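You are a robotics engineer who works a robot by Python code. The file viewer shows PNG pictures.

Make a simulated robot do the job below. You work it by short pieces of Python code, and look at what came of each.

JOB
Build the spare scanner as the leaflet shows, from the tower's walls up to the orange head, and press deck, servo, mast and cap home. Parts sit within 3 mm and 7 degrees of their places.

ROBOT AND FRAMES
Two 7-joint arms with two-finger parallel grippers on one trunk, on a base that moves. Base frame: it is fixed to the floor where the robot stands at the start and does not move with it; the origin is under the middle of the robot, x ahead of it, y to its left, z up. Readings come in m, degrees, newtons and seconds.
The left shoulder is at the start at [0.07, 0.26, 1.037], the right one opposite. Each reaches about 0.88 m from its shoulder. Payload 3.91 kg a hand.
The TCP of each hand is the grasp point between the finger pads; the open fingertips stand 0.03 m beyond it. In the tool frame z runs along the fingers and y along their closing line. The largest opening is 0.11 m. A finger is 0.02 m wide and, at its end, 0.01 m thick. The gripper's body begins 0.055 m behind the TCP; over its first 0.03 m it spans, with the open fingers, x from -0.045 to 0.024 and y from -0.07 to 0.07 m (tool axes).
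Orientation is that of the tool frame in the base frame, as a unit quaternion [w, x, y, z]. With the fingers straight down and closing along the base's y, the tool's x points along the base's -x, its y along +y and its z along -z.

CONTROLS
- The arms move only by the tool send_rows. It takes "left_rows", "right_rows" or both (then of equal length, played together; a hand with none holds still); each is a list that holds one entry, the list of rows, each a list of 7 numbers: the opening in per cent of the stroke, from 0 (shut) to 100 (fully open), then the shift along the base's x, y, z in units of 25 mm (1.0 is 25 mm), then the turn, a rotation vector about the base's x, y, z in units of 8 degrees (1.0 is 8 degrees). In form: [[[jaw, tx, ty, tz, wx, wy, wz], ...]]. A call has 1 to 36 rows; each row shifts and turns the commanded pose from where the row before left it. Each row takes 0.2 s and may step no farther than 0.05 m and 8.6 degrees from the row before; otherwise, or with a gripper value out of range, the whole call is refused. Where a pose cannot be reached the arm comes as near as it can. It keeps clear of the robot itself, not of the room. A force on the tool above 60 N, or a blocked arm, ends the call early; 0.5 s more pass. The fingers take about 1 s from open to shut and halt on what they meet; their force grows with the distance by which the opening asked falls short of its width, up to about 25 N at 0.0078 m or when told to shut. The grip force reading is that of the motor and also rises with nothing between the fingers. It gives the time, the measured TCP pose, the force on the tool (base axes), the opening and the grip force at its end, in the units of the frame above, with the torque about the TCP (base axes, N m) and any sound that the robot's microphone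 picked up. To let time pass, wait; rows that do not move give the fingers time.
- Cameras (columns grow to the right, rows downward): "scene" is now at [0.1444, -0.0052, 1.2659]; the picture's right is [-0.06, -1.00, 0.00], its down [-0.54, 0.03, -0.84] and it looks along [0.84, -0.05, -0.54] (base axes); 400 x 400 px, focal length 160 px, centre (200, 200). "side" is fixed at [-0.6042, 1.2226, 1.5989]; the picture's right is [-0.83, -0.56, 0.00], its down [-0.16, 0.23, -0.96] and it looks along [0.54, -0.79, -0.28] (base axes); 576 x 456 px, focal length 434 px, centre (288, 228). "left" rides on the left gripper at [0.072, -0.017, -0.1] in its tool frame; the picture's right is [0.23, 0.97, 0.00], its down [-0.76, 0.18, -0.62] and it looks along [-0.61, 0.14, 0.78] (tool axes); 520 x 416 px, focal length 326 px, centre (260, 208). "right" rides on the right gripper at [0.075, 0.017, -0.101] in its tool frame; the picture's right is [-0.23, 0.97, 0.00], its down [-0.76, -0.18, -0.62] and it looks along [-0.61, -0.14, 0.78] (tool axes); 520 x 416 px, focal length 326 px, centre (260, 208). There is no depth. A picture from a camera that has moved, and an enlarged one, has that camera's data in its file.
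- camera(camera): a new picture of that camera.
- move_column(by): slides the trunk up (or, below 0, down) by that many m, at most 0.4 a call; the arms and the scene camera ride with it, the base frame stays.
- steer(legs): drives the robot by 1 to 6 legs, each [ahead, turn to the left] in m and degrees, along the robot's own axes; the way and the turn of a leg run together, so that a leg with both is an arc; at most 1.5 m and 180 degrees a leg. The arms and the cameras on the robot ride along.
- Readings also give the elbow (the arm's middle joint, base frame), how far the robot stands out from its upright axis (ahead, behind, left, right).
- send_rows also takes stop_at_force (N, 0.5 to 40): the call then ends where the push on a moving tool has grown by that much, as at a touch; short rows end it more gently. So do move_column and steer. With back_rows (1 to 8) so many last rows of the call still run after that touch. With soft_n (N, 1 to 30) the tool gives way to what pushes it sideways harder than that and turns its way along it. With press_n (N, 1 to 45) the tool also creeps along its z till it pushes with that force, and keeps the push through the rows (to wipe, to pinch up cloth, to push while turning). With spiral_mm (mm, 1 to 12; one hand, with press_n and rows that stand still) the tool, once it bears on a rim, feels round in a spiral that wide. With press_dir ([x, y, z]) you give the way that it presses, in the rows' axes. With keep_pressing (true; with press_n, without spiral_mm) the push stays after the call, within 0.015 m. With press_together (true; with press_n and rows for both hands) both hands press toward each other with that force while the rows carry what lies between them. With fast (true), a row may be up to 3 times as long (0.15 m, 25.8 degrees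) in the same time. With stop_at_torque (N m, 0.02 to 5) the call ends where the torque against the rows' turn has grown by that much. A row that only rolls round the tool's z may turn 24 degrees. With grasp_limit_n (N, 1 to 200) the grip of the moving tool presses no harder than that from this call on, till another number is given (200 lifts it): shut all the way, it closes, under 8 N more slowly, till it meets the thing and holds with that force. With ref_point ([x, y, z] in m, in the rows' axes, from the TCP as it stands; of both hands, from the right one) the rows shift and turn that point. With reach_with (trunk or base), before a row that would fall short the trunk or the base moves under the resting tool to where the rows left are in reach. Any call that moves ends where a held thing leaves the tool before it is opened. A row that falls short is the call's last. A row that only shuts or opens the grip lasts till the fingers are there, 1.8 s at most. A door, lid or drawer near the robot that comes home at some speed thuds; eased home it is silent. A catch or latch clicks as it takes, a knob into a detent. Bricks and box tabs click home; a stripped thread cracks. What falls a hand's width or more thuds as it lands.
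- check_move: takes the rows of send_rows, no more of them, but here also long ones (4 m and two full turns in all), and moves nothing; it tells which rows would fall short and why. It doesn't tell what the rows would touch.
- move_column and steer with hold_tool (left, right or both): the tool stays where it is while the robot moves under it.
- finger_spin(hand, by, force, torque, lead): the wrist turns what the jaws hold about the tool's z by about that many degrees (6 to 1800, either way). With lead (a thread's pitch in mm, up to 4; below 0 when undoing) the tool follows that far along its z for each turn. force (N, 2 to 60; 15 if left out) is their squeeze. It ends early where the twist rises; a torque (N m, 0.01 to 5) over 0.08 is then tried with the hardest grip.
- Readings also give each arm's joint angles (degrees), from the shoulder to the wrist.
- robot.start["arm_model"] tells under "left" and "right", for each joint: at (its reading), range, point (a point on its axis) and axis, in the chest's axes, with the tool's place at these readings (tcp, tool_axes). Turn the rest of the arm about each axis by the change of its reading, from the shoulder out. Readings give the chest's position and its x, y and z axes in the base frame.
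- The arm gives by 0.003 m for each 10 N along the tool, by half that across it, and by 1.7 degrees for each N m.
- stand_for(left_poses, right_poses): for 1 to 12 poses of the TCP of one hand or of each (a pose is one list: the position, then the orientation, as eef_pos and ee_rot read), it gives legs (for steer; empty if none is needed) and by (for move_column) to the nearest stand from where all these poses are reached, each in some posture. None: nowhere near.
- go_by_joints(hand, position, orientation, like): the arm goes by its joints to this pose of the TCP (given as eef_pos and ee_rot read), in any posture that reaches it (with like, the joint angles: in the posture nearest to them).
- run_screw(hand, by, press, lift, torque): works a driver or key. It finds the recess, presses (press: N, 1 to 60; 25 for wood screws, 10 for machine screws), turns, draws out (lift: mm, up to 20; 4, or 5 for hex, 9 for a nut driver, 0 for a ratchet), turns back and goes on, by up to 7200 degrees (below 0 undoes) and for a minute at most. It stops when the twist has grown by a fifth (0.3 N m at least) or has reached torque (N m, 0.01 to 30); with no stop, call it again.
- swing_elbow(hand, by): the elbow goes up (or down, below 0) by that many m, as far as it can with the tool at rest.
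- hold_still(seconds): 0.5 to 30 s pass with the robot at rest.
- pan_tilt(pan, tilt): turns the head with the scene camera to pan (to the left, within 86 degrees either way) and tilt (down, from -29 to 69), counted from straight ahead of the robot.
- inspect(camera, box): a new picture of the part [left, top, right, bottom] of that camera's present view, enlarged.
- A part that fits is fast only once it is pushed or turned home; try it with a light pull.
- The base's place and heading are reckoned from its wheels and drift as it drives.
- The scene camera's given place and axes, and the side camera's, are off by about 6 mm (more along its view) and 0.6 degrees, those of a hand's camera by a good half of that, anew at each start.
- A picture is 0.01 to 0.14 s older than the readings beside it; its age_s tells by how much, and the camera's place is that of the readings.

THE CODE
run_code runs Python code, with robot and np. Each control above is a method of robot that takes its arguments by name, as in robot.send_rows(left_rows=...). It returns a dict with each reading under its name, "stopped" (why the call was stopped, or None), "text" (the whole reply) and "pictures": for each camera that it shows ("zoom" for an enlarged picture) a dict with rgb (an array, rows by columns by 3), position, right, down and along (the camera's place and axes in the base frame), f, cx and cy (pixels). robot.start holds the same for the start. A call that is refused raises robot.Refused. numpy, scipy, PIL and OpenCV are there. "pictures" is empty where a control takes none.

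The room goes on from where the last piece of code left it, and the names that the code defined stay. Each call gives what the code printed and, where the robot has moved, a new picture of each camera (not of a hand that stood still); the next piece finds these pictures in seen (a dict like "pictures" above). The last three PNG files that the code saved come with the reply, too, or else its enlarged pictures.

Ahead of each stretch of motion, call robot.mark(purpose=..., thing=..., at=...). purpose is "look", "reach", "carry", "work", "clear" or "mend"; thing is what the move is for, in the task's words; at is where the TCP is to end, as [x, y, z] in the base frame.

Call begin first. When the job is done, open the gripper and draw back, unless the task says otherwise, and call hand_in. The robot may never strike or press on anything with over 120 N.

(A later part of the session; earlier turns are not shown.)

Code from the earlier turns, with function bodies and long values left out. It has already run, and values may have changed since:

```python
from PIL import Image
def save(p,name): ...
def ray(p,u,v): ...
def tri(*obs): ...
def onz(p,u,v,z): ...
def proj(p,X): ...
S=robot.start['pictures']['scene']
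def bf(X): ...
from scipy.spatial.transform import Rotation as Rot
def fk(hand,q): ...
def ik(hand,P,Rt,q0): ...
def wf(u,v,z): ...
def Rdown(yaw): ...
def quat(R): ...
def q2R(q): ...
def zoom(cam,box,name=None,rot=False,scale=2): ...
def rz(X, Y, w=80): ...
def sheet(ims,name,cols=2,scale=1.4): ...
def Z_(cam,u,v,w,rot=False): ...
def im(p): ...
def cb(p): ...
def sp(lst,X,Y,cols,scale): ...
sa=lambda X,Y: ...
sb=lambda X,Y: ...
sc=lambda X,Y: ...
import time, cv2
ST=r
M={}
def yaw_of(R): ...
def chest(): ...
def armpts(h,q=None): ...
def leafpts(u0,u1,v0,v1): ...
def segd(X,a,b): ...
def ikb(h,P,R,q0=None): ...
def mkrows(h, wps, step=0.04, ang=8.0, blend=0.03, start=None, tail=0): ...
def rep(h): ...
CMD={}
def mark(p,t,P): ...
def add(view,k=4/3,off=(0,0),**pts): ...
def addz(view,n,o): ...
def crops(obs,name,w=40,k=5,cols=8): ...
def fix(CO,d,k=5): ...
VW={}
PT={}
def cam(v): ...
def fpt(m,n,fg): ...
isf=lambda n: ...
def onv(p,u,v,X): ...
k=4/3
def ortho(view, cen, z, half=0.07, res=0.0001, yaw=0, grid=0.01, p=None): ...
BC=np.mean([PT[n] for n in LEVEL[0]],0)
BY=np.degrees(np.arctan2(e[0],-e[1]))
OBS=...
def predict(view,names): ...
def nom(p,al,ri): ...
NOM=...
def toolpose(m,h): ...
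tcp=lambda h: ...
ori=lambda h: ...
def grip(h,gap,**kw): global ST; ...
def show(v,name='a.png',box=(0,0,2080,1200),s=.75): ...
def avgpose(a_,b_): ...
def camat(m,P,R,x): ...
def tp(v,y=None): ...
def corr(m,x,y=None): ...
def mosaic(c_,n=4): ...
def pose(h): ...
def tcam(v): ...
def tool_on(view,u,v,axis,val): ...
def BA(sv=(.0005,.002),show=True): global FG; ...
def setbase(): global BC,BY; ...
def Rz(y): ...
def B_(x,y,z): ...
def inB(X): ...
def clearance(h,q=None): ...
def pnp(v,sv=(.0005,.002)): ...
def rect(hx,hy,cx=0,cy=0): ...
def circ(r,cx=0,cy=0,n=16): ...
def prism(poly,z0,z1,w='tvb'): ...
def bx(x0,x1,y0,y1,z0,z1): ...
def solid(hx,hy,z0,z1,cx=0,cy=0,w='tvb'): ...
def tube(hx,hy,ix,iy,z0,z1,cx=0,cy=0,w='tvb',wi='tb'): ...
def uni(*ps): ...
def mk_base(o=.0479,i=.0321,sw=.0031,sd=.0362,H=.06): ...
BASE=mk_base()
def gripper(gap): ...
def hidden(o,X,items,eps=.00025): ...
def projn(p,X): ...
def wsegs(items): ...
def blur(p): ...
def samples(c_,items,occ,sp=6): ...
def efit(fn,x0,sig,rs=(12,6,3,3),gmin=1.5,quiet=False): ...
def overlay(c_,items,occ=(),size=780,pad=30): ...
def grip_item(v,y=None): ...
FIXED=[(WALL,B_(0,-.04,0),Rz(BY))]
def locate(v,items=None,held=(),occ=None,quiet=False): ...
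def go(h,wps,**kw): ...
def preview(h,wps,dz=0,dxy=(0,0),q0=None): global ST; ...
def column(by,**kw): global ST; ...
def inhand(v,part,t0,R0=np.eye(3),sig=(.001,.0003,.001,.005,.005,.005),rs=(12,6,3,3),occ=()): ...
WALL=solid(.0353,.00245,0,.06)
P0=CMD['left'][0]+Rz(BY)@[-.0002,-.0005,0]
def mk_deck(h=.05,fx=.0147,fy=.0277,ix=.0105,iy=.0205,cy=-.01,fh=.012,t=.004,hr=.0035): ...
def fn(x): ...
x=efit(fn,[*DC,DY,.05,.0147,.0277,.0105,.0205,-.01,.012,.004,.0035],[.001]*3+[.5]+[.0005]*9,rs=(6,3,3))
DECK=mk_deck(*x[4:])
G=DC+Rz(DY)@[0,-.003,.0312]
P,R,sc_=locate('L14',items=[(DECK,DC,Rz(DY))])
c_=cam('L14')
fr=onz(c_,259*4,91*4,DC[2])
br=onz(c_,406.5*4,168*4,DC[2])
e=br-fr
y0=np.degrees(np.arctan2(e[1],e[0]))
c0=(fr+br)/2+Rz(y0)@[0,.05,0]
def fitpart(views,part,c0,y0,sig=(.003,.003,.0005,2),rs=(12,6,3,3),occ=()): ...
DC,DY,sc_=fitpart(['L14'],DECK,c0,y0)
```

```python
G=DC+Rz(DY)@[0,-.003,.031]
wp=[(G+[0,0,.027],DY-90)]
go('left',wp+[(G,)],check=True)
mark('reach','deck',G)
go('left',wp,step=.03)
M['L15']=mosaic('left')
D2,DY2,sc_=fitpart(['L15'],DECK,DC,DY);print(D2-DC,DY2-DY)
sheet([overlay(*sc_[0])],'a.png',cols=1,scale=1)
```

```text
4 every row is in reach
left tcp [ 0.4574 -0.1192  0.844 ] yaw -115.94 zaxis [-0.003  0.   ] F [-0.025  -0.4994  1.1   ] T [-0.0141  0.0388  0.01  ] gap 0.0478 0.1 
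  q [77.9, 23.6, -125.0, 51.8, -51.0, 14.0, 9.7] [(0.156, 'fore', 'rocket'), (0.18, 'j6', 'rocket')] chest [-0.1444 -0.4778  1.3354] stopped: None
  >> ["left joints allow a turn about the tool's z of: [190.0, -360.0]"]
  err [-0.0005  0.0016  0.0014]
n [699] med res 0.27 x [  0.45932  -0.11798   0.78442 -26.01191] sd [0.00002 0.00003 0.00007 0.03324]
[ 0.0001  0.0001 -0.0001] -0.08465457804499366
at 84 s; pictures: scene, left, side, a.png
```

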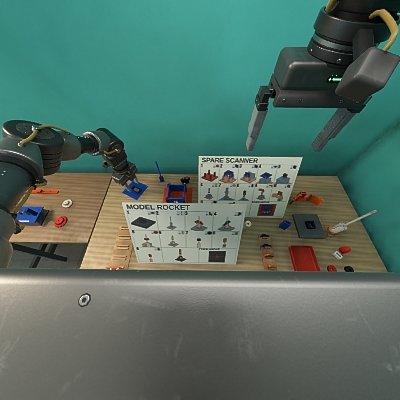

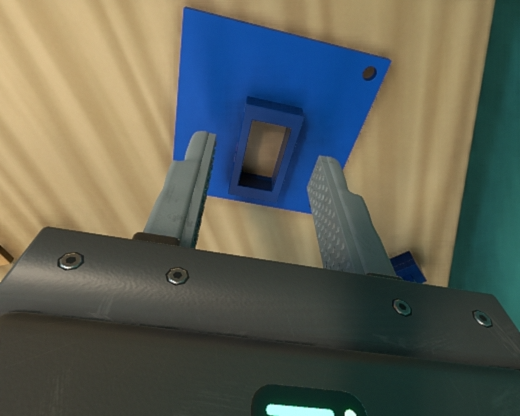

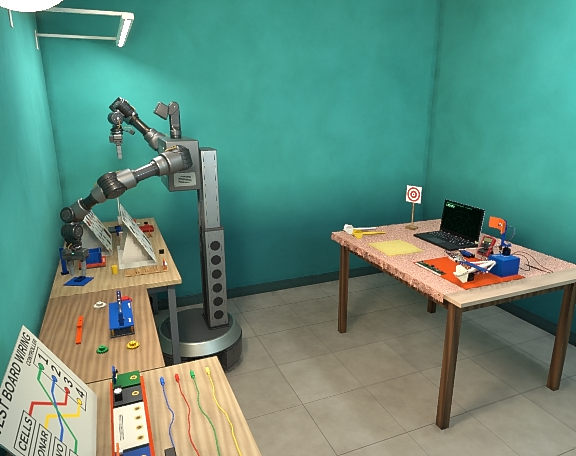

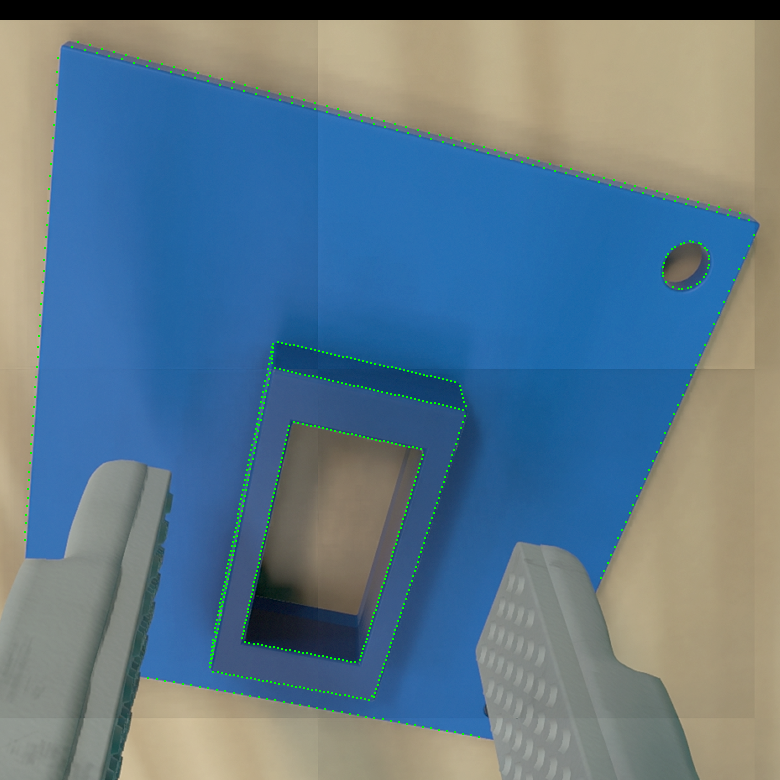

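```python
CMD['left']=(CMD['left'][0]+[-.0005,.0012,.0012],CMD['left'][1])
go('left',[(G,)],step=.01)
grip('left',0)
assert .026<ST['left_finger_gap']<.031
M['L16']=mosaic('left')
RD=Rdown(-90).T
hD,it=inhand('L16',DECK,np.array([.003,0,.031]),RD,sig=(.002,.0005,.002,.01,.01,.01))
mark('carry','deck',B_(0,-.003,.0955))
go('left',[(G+[-.003,0,.06],),((.415,-.19,.925),-97),(B_(0,-.003,.132),BY-90),(B_(0,-.003,.118),)],step=.035,blend=.015)
go('left',[(B_(0,-.003,.11),)],step=.006)
M['L17']=mosaic('left')
hD,it=inhand('L17',DECK,hD[1],hD[2],sig=(.002,.0005,.002,.01,.01,.01))
P,R,sc_=locate('L17',held=[hD])
print([inB(P+R@(hD[1]+hD[2]@p)) for p in([.042,.042,-.0043],[.042,-.042,-.0043],[-.042,0,-.0043])])
sheet([overlay(*it),overlay(*sc_)],'a.png',scale=1)
```

```text
left tcp [ 0.458  -0.121   0.8154] yaw -115.91 zaxis [-0.0032  0.0013] F [ 0.054   0.2776 -0.3   ] T [0.0193 0.0251 0.    ] gap 0.0478 0.1 
  q [74.0, 20.6, -125.8, 44.8, -48.8, 15.9, 8.3] [(0.133, 'fore', 'rocket'), (0.15, 'upper', 'rocket')] chest [-0.1447 -0.4776  1.3354] stopped: None
  >> ["left joints allow a turn about the tool's z of: [190.0, -360.0]"]
  err [ 0.0002 -0.0002 -0.0002]
left tcp [ 0.4583 -0.1212  0.8154] yaw -115.92 zaxis [-0.0026  0.001 ] F [-0.1908 -0.6112  0.6   ] T [-0.0303 -0.0445  0.01  ] gap 0.0288 25.1 
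  q [74.0, 20.6, -125.8, 44.8, -48.8, 15.9, 8.3] [(0.134, 'fore', 'rocket'), (0.151, 'upper', 'rocket')] chest [-0.1443 -0.4771  1.3371] stopped: None
  >> ["left joints allow a turn about the tool's z of: [190.0, -360.0]"]
n [509] med res 0.39 x [ 0.00098 -0.00009  0.00044 -0.00581  0.00718 -0.00026] sd [0.00003 0.00002 0.00006 0.00166 0.00141 0.00071]
in hand [ 0.004  -0.0001  0.0314] [-0.3329  0.4117 -0.0146]
left tcp [ 0.4069 -0.3596  0.9135] yaw -88.87 zaxis [-0.0027 -0.0028] F [-0.4994  0.025   0.1   ] T [0.0222 0.0029 0.01  ] gap 0.0288 24.8 
  q [80.8, 9.6, -108.3, 73.2, -68.4, -2.9, 64.8] [(0.062, 'body', 'scanner'), (0.071, 'flange', 'scanner')] chest [-0.1446 -0.4772  1.3367] stopped: None
  >> ["left joints allow a turn about the tool's z of: [250.0, -110.0]"]
  err [0.0006 0.0002 0.0004]
left tcp [ 0.4077 -0.3599  0.9047] yaw -88.80 zaxis [-0.0019 -0.0029] F [-0.027  -0.1388  0.1   ] T [-0.0056  0.0083 -0.02  ] gap 0.0288 25.1 
  q [80.0, 9.3, -108.7, 72.0, -67.7, -3.1, 64.0] [(0.062, 'body', 'scanner'), (0.07, 'flange', 'scanner')] chest [-0.1446 -0.4779  1.3367] stopped: None
  >> ["left joints allow a turn about the tool's z of: [250.0, -110.0]"]
  err [ 0.0013 -0.0002 -0.0003]
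n [625] med res 0.30 x [ 0.0007   0.00014 -0.00041  0.0081  -0.00724  0.00005] sd [0.00002 0.00002 0.00005 0.00178 0.00117 0.0006 ]
in hand [0.0047 0.     0.031 ] [ 0.464  -0.4147  0.0026]
n [128] med res 0.28 x [ 0.00011  0.0005   0.00018  0.00075 -0.00195  0.00066] sd [0.00016 0.00014 0.00022 0.00168 0.00136 0.00119]
tcp [ 0.4078 -0.3594  0.9049] inB [ 0.0014 -0.0027  0.1099] yaw-BY -90.06 z [ 0.     -0.0022] P-cmd [ 1.4135  0.3012 -0.1494]
[array([0.0435, 0.0438, 0.0743]), array([ 0.0434, -0.0402,  0.0745]), array([-0.0405,  0.0019,  0.0746])]
at 89 s; pictures: scene, left, side, a.png
```

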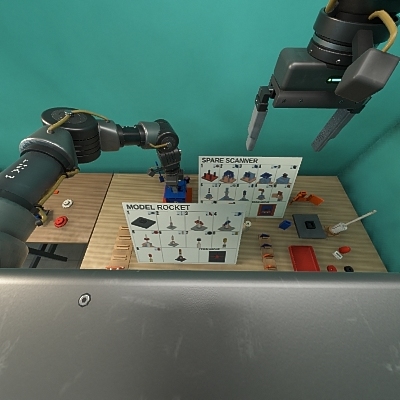

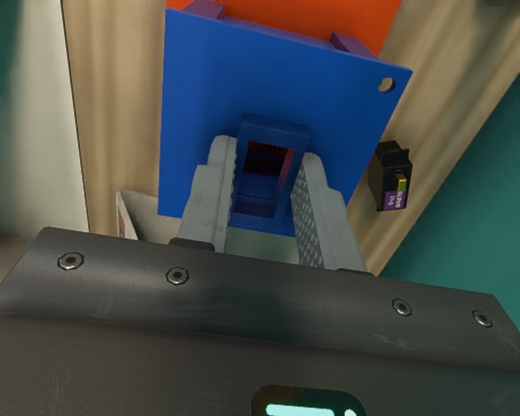

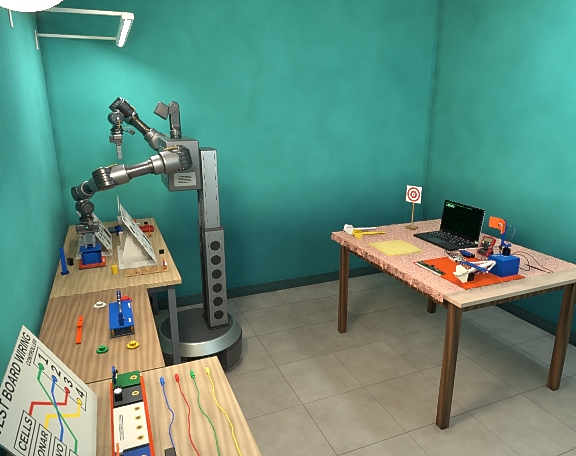

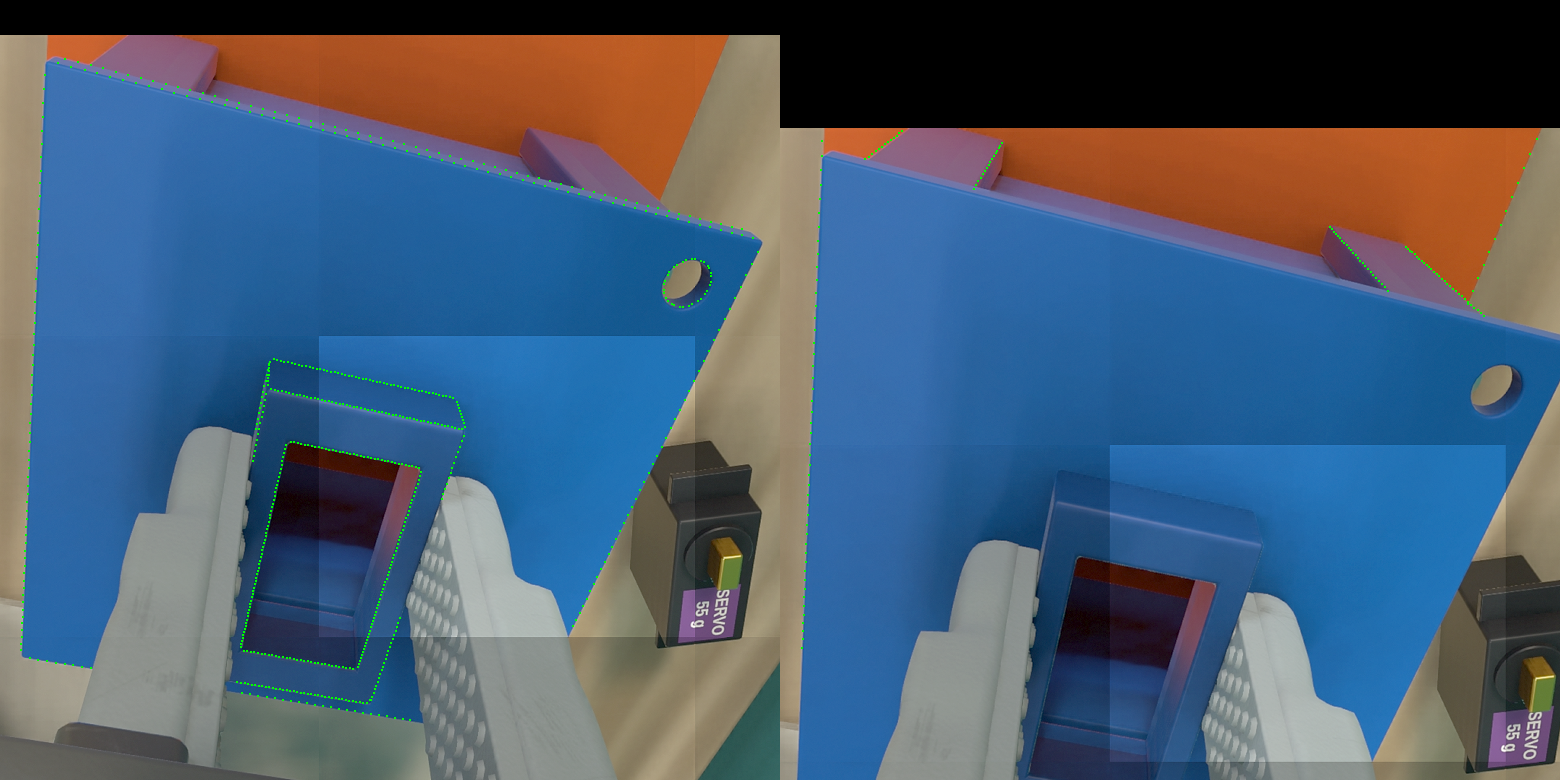

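```python
P0=CMD['left'][0]+Rz(BY)@[-.0014,-.0018,0]
go('left',[(P0+[0,0,-.001],),(P0+[0,0,-.017],)],step=.003,blend=0,stop_at_force=10)
def check(v,held,items=None,pts=((0,0,0),),sig=(.002,.0005,.002,.01,.01,.01),h='left'):
    M[v]=mosaic(h);hD,it=inhand(v,*held,sig=sig)
    P,R,sc_=locate(v,held=[hD],items=items)
    print('part inB',[inB(P+R@(hD[1]+hD[2]@p)) for p in pts],'rot',np.degrees(Rot.from_matrix(Rz(BY).T@R@hD[2]).as_rotvec()))
    sheet([overlay(*it),overlay(*sc_)],'a.png',scale=1);return hD,P,R
hD,P,R=check('L18',hD,pts=([.042,.042,-.0043],[.042,-.042,-.0043],[-.042,0,-.0043]))
```

```text
left tcp [ 0.4065 -0.361   0.8912] yaw -88.70 zaxis [-0.0008 -0.0012] F [0.5436 2.0554 8.    ] T [ 0.0526  0.0114 -0.02  ] gap 0.0288 25.3 
  q [79.3, 8.3, -110.7, 70.5, -65.6, -2.7, 63.8] [(0.06, 'body', 'scanner'), (0.064, 'j6', 'scanner')] chest [-0.1468 -0.4773  1.3358] stopped: None
  >> ["left joints allow a turn about the tool's z of: [250.0, -120.0]", 'heard: snap']
  err [0.0015 0.0005 0.0032]
n [617] med res 0.28 x [ 0.00001  0.      -0.00002  0.00181  0.0009   0.00019] sd [0.00002 0.00002 0.00005 0.00177 0.00121 0.00061]
in hand [0.0047 0.     0.031 ] [0.1034 0.0517 0.011 ]
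n [107] med res 0.20 x [-0.00105  0.00025  0.00068  0.0004   0.0018  -0.00038] sd [0.00017 0.00012 0.00031 0.00161 0.00175 0.00116]
tcp [ 0.4054 -0.3608  0.8919] inB [-0.001  -0.004   0.0968] yaw-BY -90.02 z [-0.0026 -0.0008] P-cmd [0.4065 0.7797 3.8473]
part inB [array([0.041 , 0.0426, 0.0613]), array([ 0.0409, -0.0414,  0.0612]), array([-0.043 ,  0.0007,  0.0618])] rot [ 0.0038  0.3852 -0.0238]
at 91 s; pictures: scene, left, side, a.png
```

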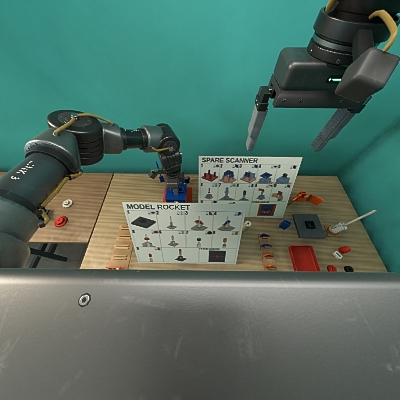

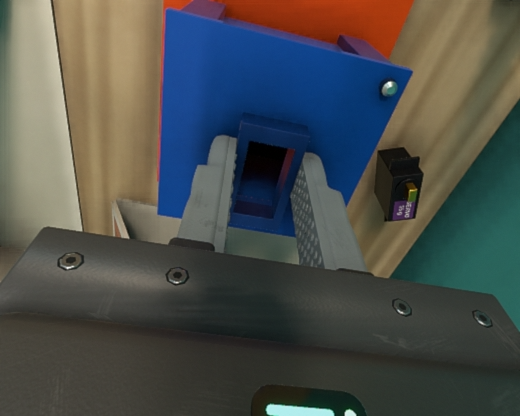

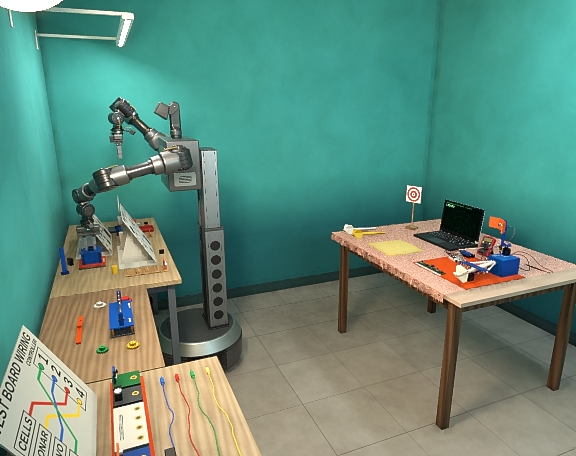

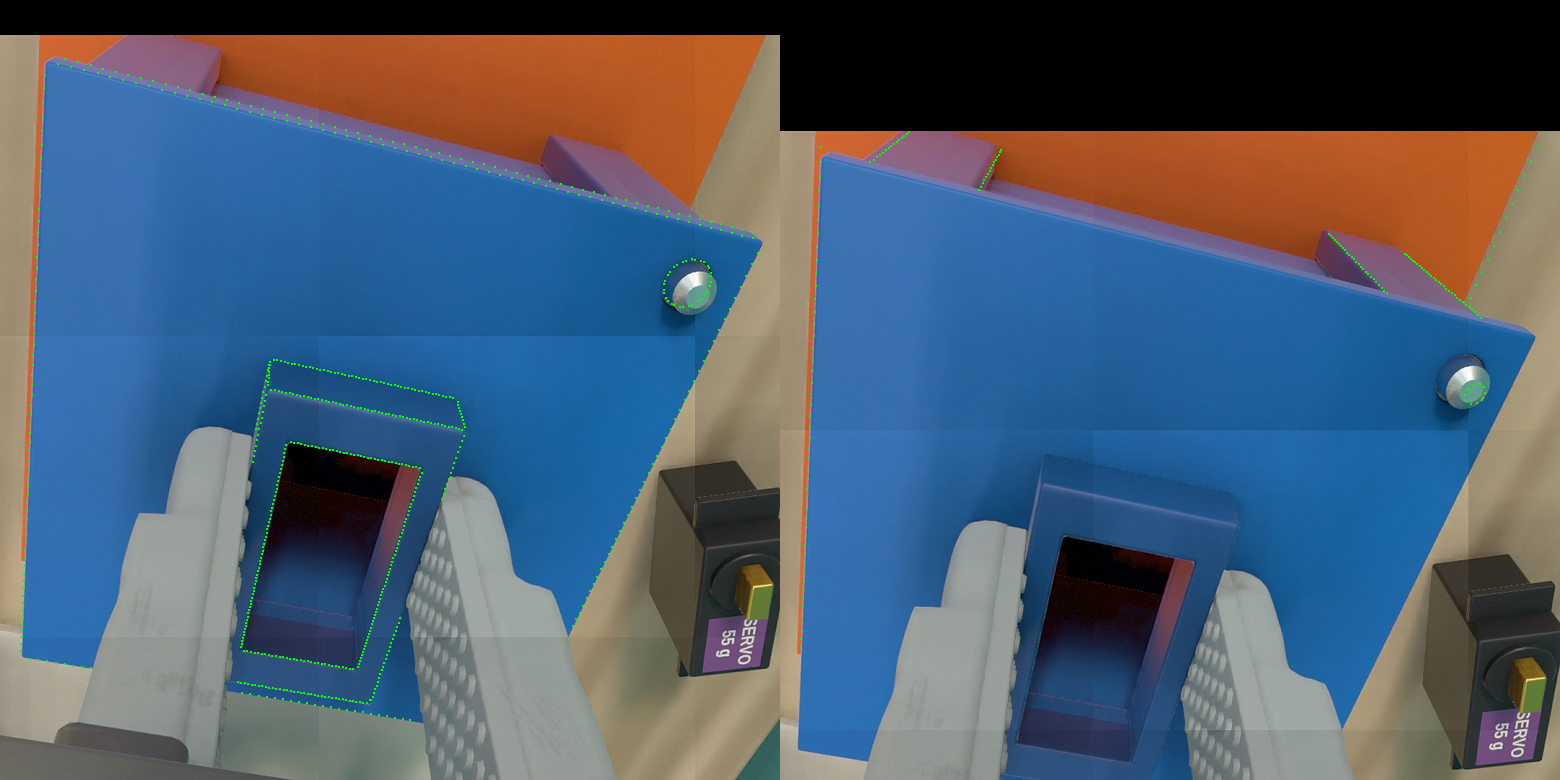

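```python
mark('work','deck',tcp('left'))
P0=CMD['left'][0].copy()
go('left',[(P0+[0,0,-.0045],)],step=.002,tail=2)
go('left',[(P0+[0,0,.0045],)],step=.003,tail=3)
```

```text
left tcp [ 0.4065 -0.361   0.8912] yaw -88.70 zaxis [-0.0007 -0.0013] F [ 1.2107  1.7816 17.4   ] T [ 0.1161  0.0783 -0.04  ] gap 0.0288 24.2 
  q [79.3, 8.3, -110.7, 70.4, -65.6, -2.7, 63.7] [(0.06, 'body', 'scanner'), (0.065, 'j6', 'scanner')] chest [-0.1473 -0.4774  1.3358] stopped: None
  >> ["left joints allow a turn about the tool's z of: [250.0, -120.0]"]
  err [0.0015 0.0005 0.0076]
left tcp [ 0.4065 -0.361   0.8913] yaw -88.70 zaxis [-0.0008 -0.0013] F [ 2.2095  1.7315 -4.    ] T [ 0.0391 -0.058  -0.04  ] gap 0.0288 25.2 
  q [79.3, 8.5, -110.5, 71.1, -65.8, -3.1, 64.2] [(0.06, 'body', 'scanner'), (0.064, 'j6', 'scanner')] chest [-0.1436 -0.4774  1.3367] stopped: None
  >> ["left joints allow a turn about the tool's z of: [250.0, -120.0]"]
  err [ 0.0015  0.0005 -0.0013]
at 94 s; pictures: scene, side
```

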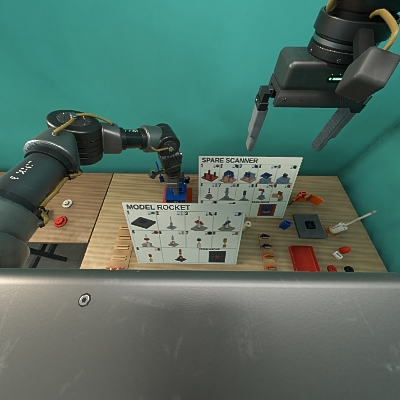

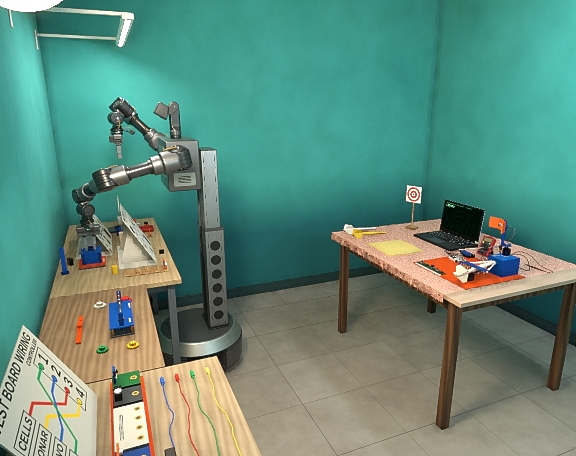

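```python
TZ=.7802
print(PT['shaft'],PT['masttop'])
a_=onz(cam('L8'),982*k,444*k,.817);b_=onz(cam('L8'),985*k,576*k,.817);e=b_-a_;SY=np.degrees(np.arctan2(e[0],-e[1]));SC=(a_+b_)/2+Rz(SY)@[.01,0,0];print(SC,SY,np.linalg.norm(e))
sheet([ortho(v,SC,.817,.04,.00015,SY) for v in('L0','L8','L9','L13','L17','L1')],'a.png',cols=3,scale=1)
sheet([im(zoom('side',[62,245,86,264])),im(zoom('side',[50,240,98,278]))],'b.png',scale=1.3)
```

```text
[ 0.5121 -0.3814  0.8269] [ 0.5307 -0.2539  0.9202]
[ 0.5165 -0.3902  0.817 ] 22.51528499314992 0.039837621645172
at 94 s; pictures: a.png, b.png
```

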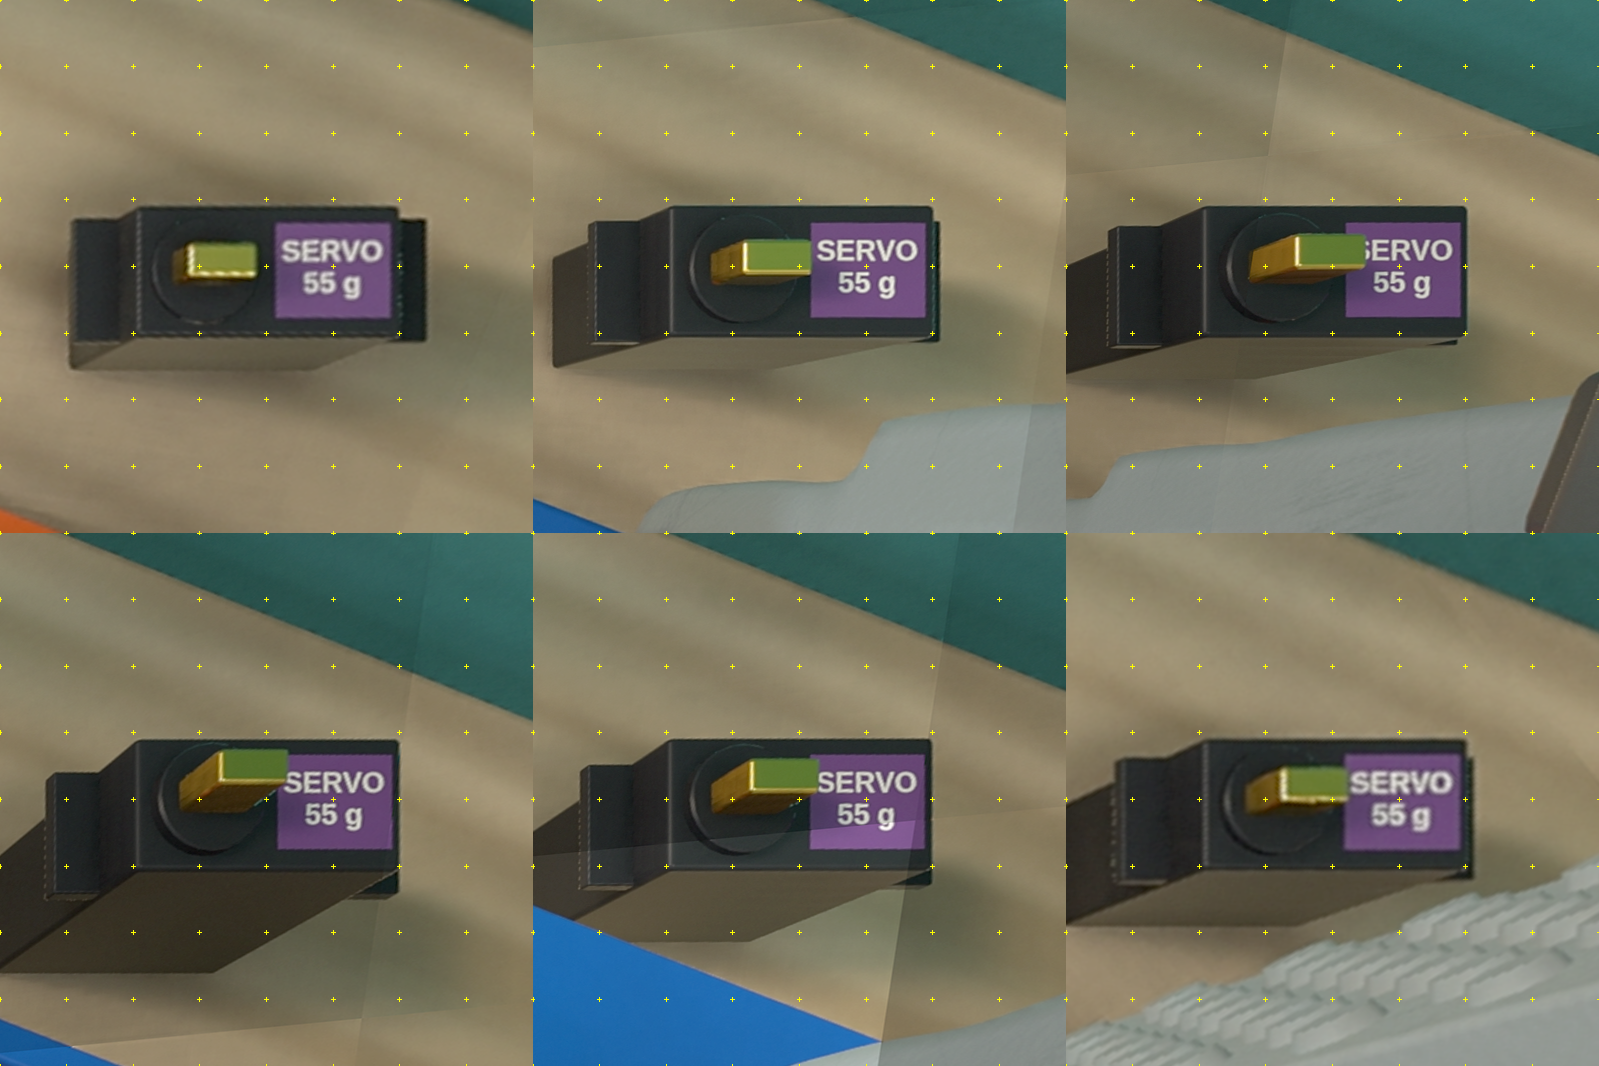

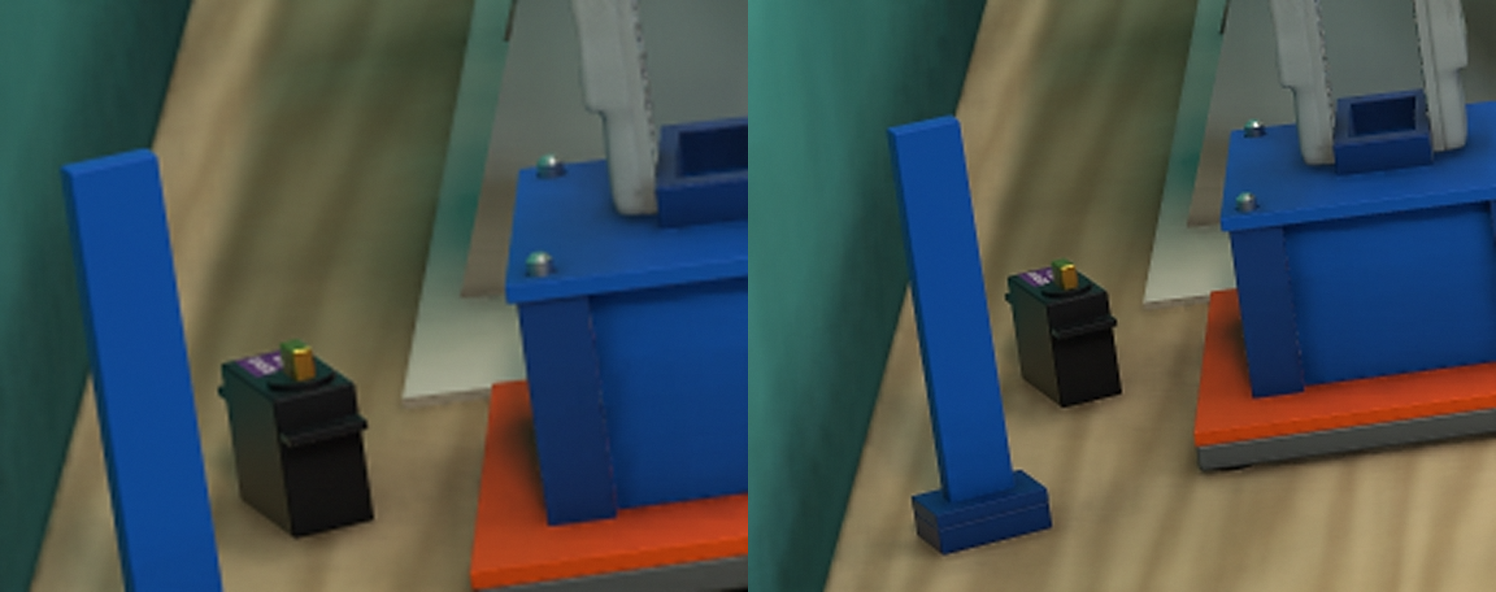

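```python
def mk_servo(hx=.0099,hy=.0199,H=.037,fy=.027,f0=.0265,f1=.029,sx=.0025,sy=.005,st=.047):
    return uni(solid(hx,hy,0,H),dict(s=prism(rect(hx,(fy-hy)/2,0,(fy+hy)/2),f0,f1,'tb')+prism(rect(hx,(fy-hy)/2,0,-(fy+hy)/2),f0,f1,'tb'),b=[bx(-hx,hx,-fy,fy,f0,f1)]),solid(sx,sy,H+.002,st,0,.01))
def fn(x): return [(cam(v),[(mk_servo(*x[4:]),x[:3],Rz(x[3]))],[grip_item(v),(BASE,BC,Rz(BY))]) for v in('L8','L9','L13','L0')]
x=efit(fn,[*(SC+Rz(SY)@[-.0008,0,0])[:2],TZ,SY,.0099,.0199,.037,.027,.0265,.029,.0025,.005,.047],[.001,.001,.0005,.5]+[.0005,.0005]+[.001]*7,rs=(8,4,3,3))
SC,SY,SP=x[:3],x[3],x[4:];SERVO=mk_servo(*SP);ov=[overlay(*s,size=520) for s in fn(x)[:3]]
cs=[onz(cam('L1'),u*k,v*k,.9202) for u,v in[(822,613),(830,603),(868,627),(860,637)]];print(cs)
e=(cs[2]+cs[3]-cs[0]-cs[1]);MY=np.degrees(np.arctan2(e[1],e[0]))+90;MC=np.r_[np.mean(cs,0)[:2],TZ];print(MC,MY)
print([onz(cam('L1'),u*k,v*k,.793) for u,v in[(791,459),(820,431),(870,468)]])
def mk_mast(hx=.004,hy=.01,H=.14,fx=.011,fy=.017,fh=.013): return uni(solid(hx,hy,fh,H),solid(fx,fy,0,fh))
def fn(x): return [(cam(v),[(mk_mast(*x[4:]),x[:3],Rz(x[3]))],[grip_item(v),(BASE,BC,Rz(BY))]) for v in('L0','L1','L2','L14','R0')]
x=efit(fn,[*MC,MY,.004,.01,.14,.011,.017,.013],[.001,.001,.0003,1]+[.001]*6,rs=(8,4,3,3))
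MC,MY,MP=x[:3],x[3],x[4:];MAST=mk_mast(*MP);ov+=[overlay(*s,size=520) for s in fn(x)[:3]]
sheet(ov,'a.png',cols=3,scale=1)
for dz in(-.1,-.14):
    preview('left',[(B_(0,0,.14),-90),(SC+[0,0,.12],SY-90),(SC+[0,0,.058],),(B_(0,-.01,.11),-89),(MC+[0,0,.15],MY-180),(B_(0,0,.24),-179)],dz);print()
```

```text
n [287, 344, 297, 139] med res 0.25 x [ 0.51582 -0.39073  0.7802  22.69728  0.00983  0.01976  0.03688  0.02663
  0.02601  0.02896  0.00237  0.00488  0.04702] sd [0.00008 0.00008 0.00017 0.08121 0.00003 0.00005 0.00012 0.00005 0.00018
 0.00014 0.00005 0.00008 0.00015]
[array([ 0.5229, -0.2602,  0.9202]), array([ 0.5198, -0.2551,  0.9202]), array([ 0.5383, -0.2465,  0.9202]), array([ 0.5416, -0.2517,  0.9202])]
[ 0.5307 -0.2534  0.7802] 114.70221933090656
[array([ 0.5168, -0.269 ,  0.793 ]), array([ 0.5095, -0.249 ,  0.793 ]), array([ 0.5403, -0.2353,  0.793 ])]
n [141, 196, 237, 201, 166] med res 0.48 x [  0.53093  -0.25352   0.7804  113.74393   0.00364   0.00975   0.13997
   0.01184   0.01683   0.01328] sd [0.00006 0.00005 0.00011 0.21594 0.00006 0.00005 0.00034 0.00008 0.00006
 0.00011]
[ 0.406 -0.357  0.935] -90 0.0 [  93   13 -104   85  -77    4   72] [(0.065, 'body', 'scanner'), (0.078, 'flange', 'scanner')]
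[ 0.516 -0.391  0.9  ] -67 0.0 [  91  -10 -129   35  -66   31   74] [(0.041, 'body', 'scanner'), (0.046, 'j6', 'scanner')]
[ 0.516 -0.391  0.838] -67 0.0 [  83  -14 -139   26  -57   37   76] [(0.019, 'j5', 'scanner'), (0.02, 'fore', 'scanner')]
[ 0.407 -0.367  0.905] -89 0.0 [ 102    6 -129   87  -53   14   82] [(0.055, 'body', 'scanner'), (0.064, 'flange', 'scanner')]
[ 0.531 -0.254  0.93 ] -66 0.0 [ 100    6 -140   53  -53   36   78] [(0.154, 'body', 'scanner'), (0.168, 'upper', 'rocket')]
[ 0.406 -0.357  1.035] -179 0.0 [ 126    2 -143   96  -36   31    2] [(0.076, 'body', 'scanner'), (0.113, 'flange', 'scanner')]

[ 0.406 -0.357  0.935] -90 0.0 [  97   13 -102   87  -80    8   73] [(0.065, 'body', 'scanner'), (0.078, 'flange', 'scanner')]
[ 0.516 -0.391  0.9  ] -67 0.0 [  95   -9 -125   38  -70   30   72] [(0.041, 'body', 'scanner'), (0.046, 'j6', 'scanner')]
[ 0.516 -0.391  0.838] -67 0.0 [  88  -11 -130   31  -65   32   72] [(0.024, 'j5', 'scanner'), (0.025, 'fore', 'scanner')]
[ 0.407 -0.367  0.905] -89 0.0 [ 103    9 -120   88  -63   14   80] [(0.055, 'body', 'scanner'), (0.064, 'flange', 'scanner')]
[ 0.531 -0.254  0.93 ] -66 0.0 [ 102    7 -134   52  -62   35   72] [(0.142, 'upper', 'rocket'), (0.154, 'body', 'scanner')]
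[ 0.406 -0.357  1.035] -179 0.0 [ 127    5 -135   94  -47   34   -3] [(0.076, 'body', 'scanner'), (0.113, 'flange', 'scanner')]
at 94 s; pictures: a.png
```

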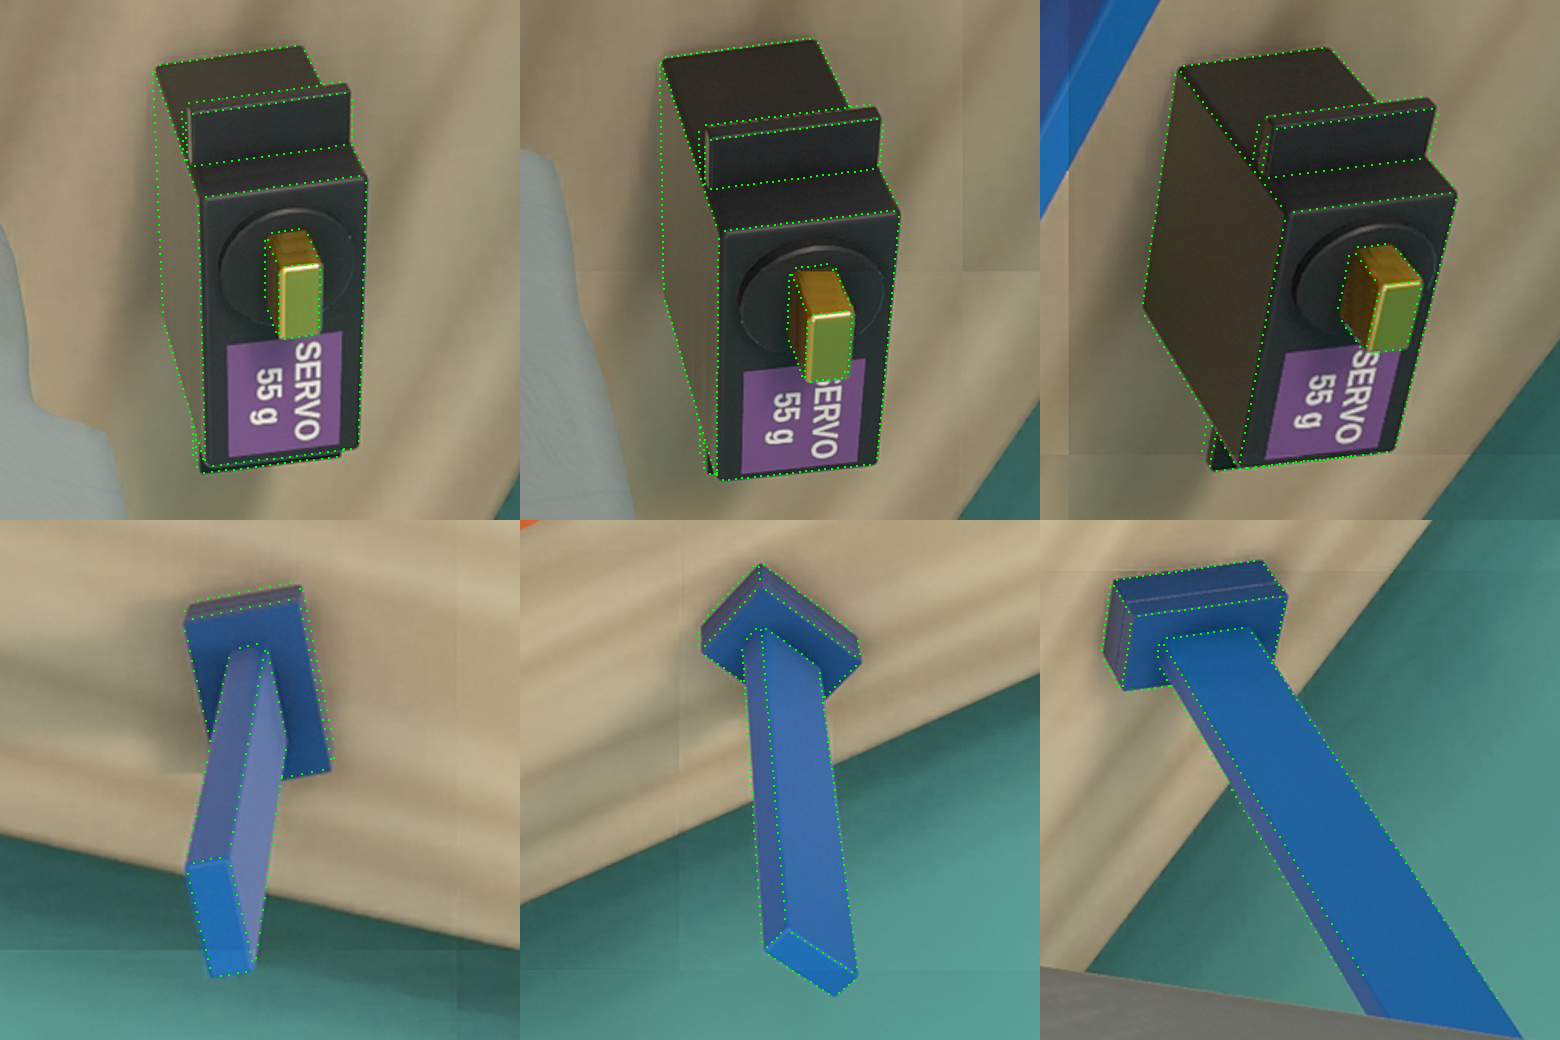

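```python
zc=Z_('scene',350,140,100);zd=Z_('side',60,120,300)
def enh(p,g=1):
    a_=p['rgb'].astype(float)[...,1];a_=cv2.GaussianBlur(a_,(0,0),1);b_=cv2.GaussianBlur(a_,(0,0),12);return Image.fromarray(np.clip(128+(a_-b_)*8,0,255).astype(np.uint8)).convert('RGB')
o=Image.new('RGB',(1600,1300));o.paste(enh(zc).resize((800,800)),(0,0));o.paste(enh(S).resize((800,800)),(800,0));o.paste(im(zd),(0,800));o.save('a.png')
```

```text
at 94 s; pictures: a.png
```

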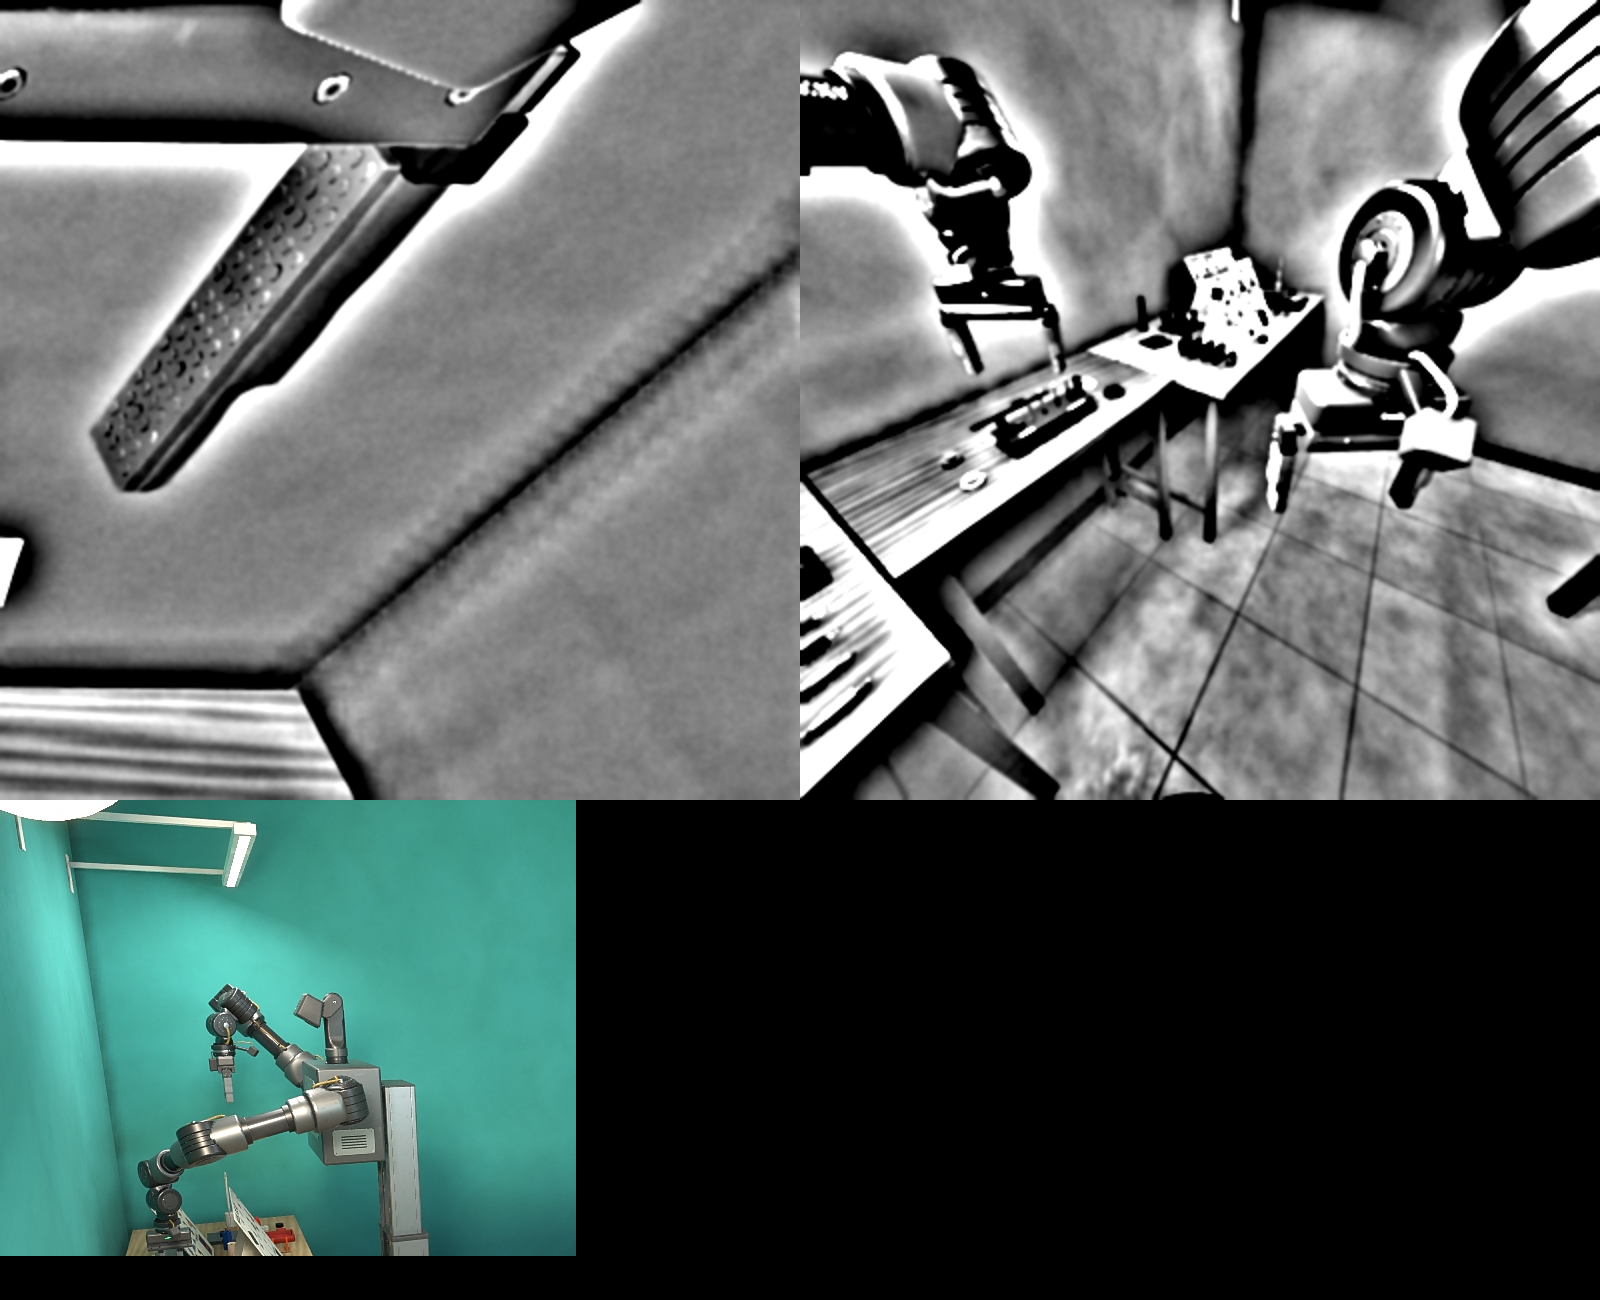

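```python
def wallview(v,u0):
    p=cam(v);vv,zz=np.meshgrid(np.arange(-.1,-.42,-.001),np.arange(1.0,.82,-.001));X=np.stack([u0-.0227*(vv+.39),vv,zz],-1).reshape(-1,3)
    uv=projn(p,X).reshape(*vv.shape,2)-.5;g=p['rgb'][...,1].astype('f4');H,W=g.shape;hp=np.zeros_like(g)
    for j in range(4):
        for i in range(4):
            t=g[j*H//4:(j+1)*H//4,i*W//4:(i+1)*W//4];hp[j*H//4:(j+1)*H//4,i*W//4:(i+1)*W//4]=cv2.GaussianBlur(t,(0,0),3)-cv2.GaussianBlur(t,(0,0),12)
    c_=p['rgb'].astype(int);ok=cv2.erode(((c_[...,1]>c_[...,0]*1.6)&(c_[...,1]>c_[...,2]*.9)).astype('u1'),np.ones((71,71),'u1')).astype('f4')
    f=lambda a_:cv2.remap(a_,uv[...,0].astype('f4'),uv[...,1].astype('f4'),cv2.INTER_LINEAR)
    return f(hp),f(ok)>.99
for u0 in np.arange(.58,.65,.005):
    (a1,m1),(a2,m2)=wallview('L0',u0),wallview('L1',u0);m_=m1&m2;print(round(u0,3),m_.sum(),round(np.corrcoef(a1[m_],a2[m_])[0,1],3))
GS=SC+[0,0,.0572]
wp=[(B_(0,-.004,.15),None,.045),(GS+[0,0,.16],SY-90,.042)]
go('left',wp,check=True);preview('left',wp)
```

```text
0.58 20268 0.16
0.585 20722 0.075
0.59 20091 0.121
0.595 19504 0.459
0.6 18830 0.522
0.605 17961 0.238
0.61 17063 0.122
0.615 16132 0.038
0.62 15249 -0.06
0.625 14663 -0.098
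0.63 14086 -0.092
0.635 13442 -0.049
0.64 12731 -0.066
0.645 11966 -0.102
0.65 11092 -0.148
6 every row is in reach
[ 0.406 -0.361  0.945] -89 0.0 [  85   11 -108   78  -71   -1   68] [(0.062, 'body', 'scanner'), (0.076, 'flange', 'scanner')]
[ 0.516 -0.391  0.997] -67 0.0 [  90  -10 -128   34  -66   31   73] [(0.025, 'body', 'scanner'), (0.069, 'flange', 'scanner')]
at 94 s; pictures: scene, side
```

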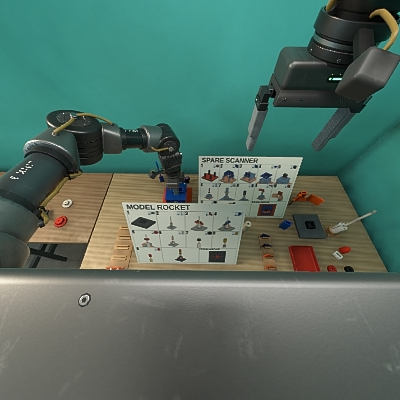

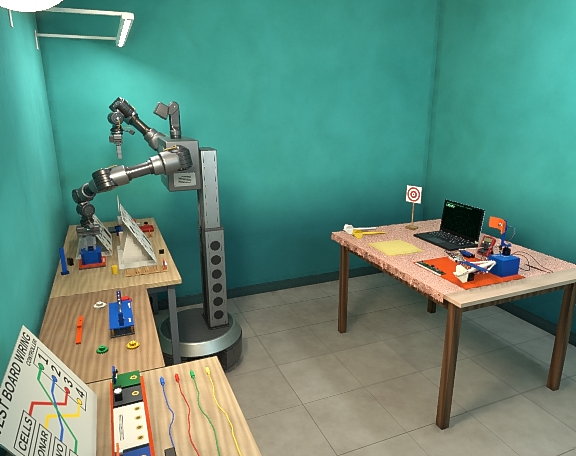

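```python
OBS['wall']=np.array([[.598-.0227*(v+.39),v,z] for v in np.arange(-1.25,0,.012) for z in np.arange(.8,1.45,.012)])
DECKP=(DECK,B_(0,0,.0648),Rz(BY));FIXED.append(DECKP)
mark('clear','deck',B_(0,-.004,.15))
grip('left',.042)
CMD['left']=(CMD['left'][0]+[.0008,.0003,0],CMD['left'][1])
mark('reach','servo',GS)
go('left',[(B_(0,-.004,.145),None,.042),(GS+[0,0,.16],SY-90,.042)],blend=.025)
preview('left',[(GS+[0,0,.04],),(GS,)],-.12)
M['L19']=mosaic('left');show('L19')
```

```text
left tcp [ 0.4063 -0.3612  0.8913] yaw -88.70 zaxis [-0.0009 -0.0014] F [-0.1697  0.6093 -1.    ] T [-0.0139  0.0027 -0.02  ] gap 0.0418 0.2 
  q [79.3, 8.4, -110.5, 70.9, -65.7, -3.0, 64.0] [(0.059, 'body', 'scanner'), (0.064, 'j6', 'scanner')] chest [-0.1451 -0.4776  1.3372] stopped: None
  >> ["left joints allow a turn about the tool's z of: [250.0, -120.0]"]
left tcp [ 0.5171 -0.3899  0.9981] yaw -67.59 zaxis [-0.0007 -0.0074] F [0.6902 0.5862 0.6   ] T [ 0.0054  0.0278 -0.01  ] gap 0.0418 0.1 
  q [87.6, -12.4, -124.9, 25.1, -71.2, 29.9, 64.8] [(0.012, 'body', 'wall'), (0.022, 'j6', 'wall')] chest [-0.1455 -0.4763  1.3381] stopped: None
  >> ["left joints allow a turn about the tool's z of: [260.0, -110.0]"]
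  err [0.0013 0.0008 0.0007]
[ 0.516 -0.391  0.877] -67 0.0 [  87  -13 -126   24  -71   31   65] [(0.012, 'body', 'wall'), (0.022, 'j6', 'wall')]
[ 0.516 -0.391  0.837] -67 0.0 [  83  -15 -136   21  -63   37   70] [(0.012, 'body', 'wall'), (0.017, 'j5', 'scanner')]
at 98 s; pictures: scene, left, side, a.png
```

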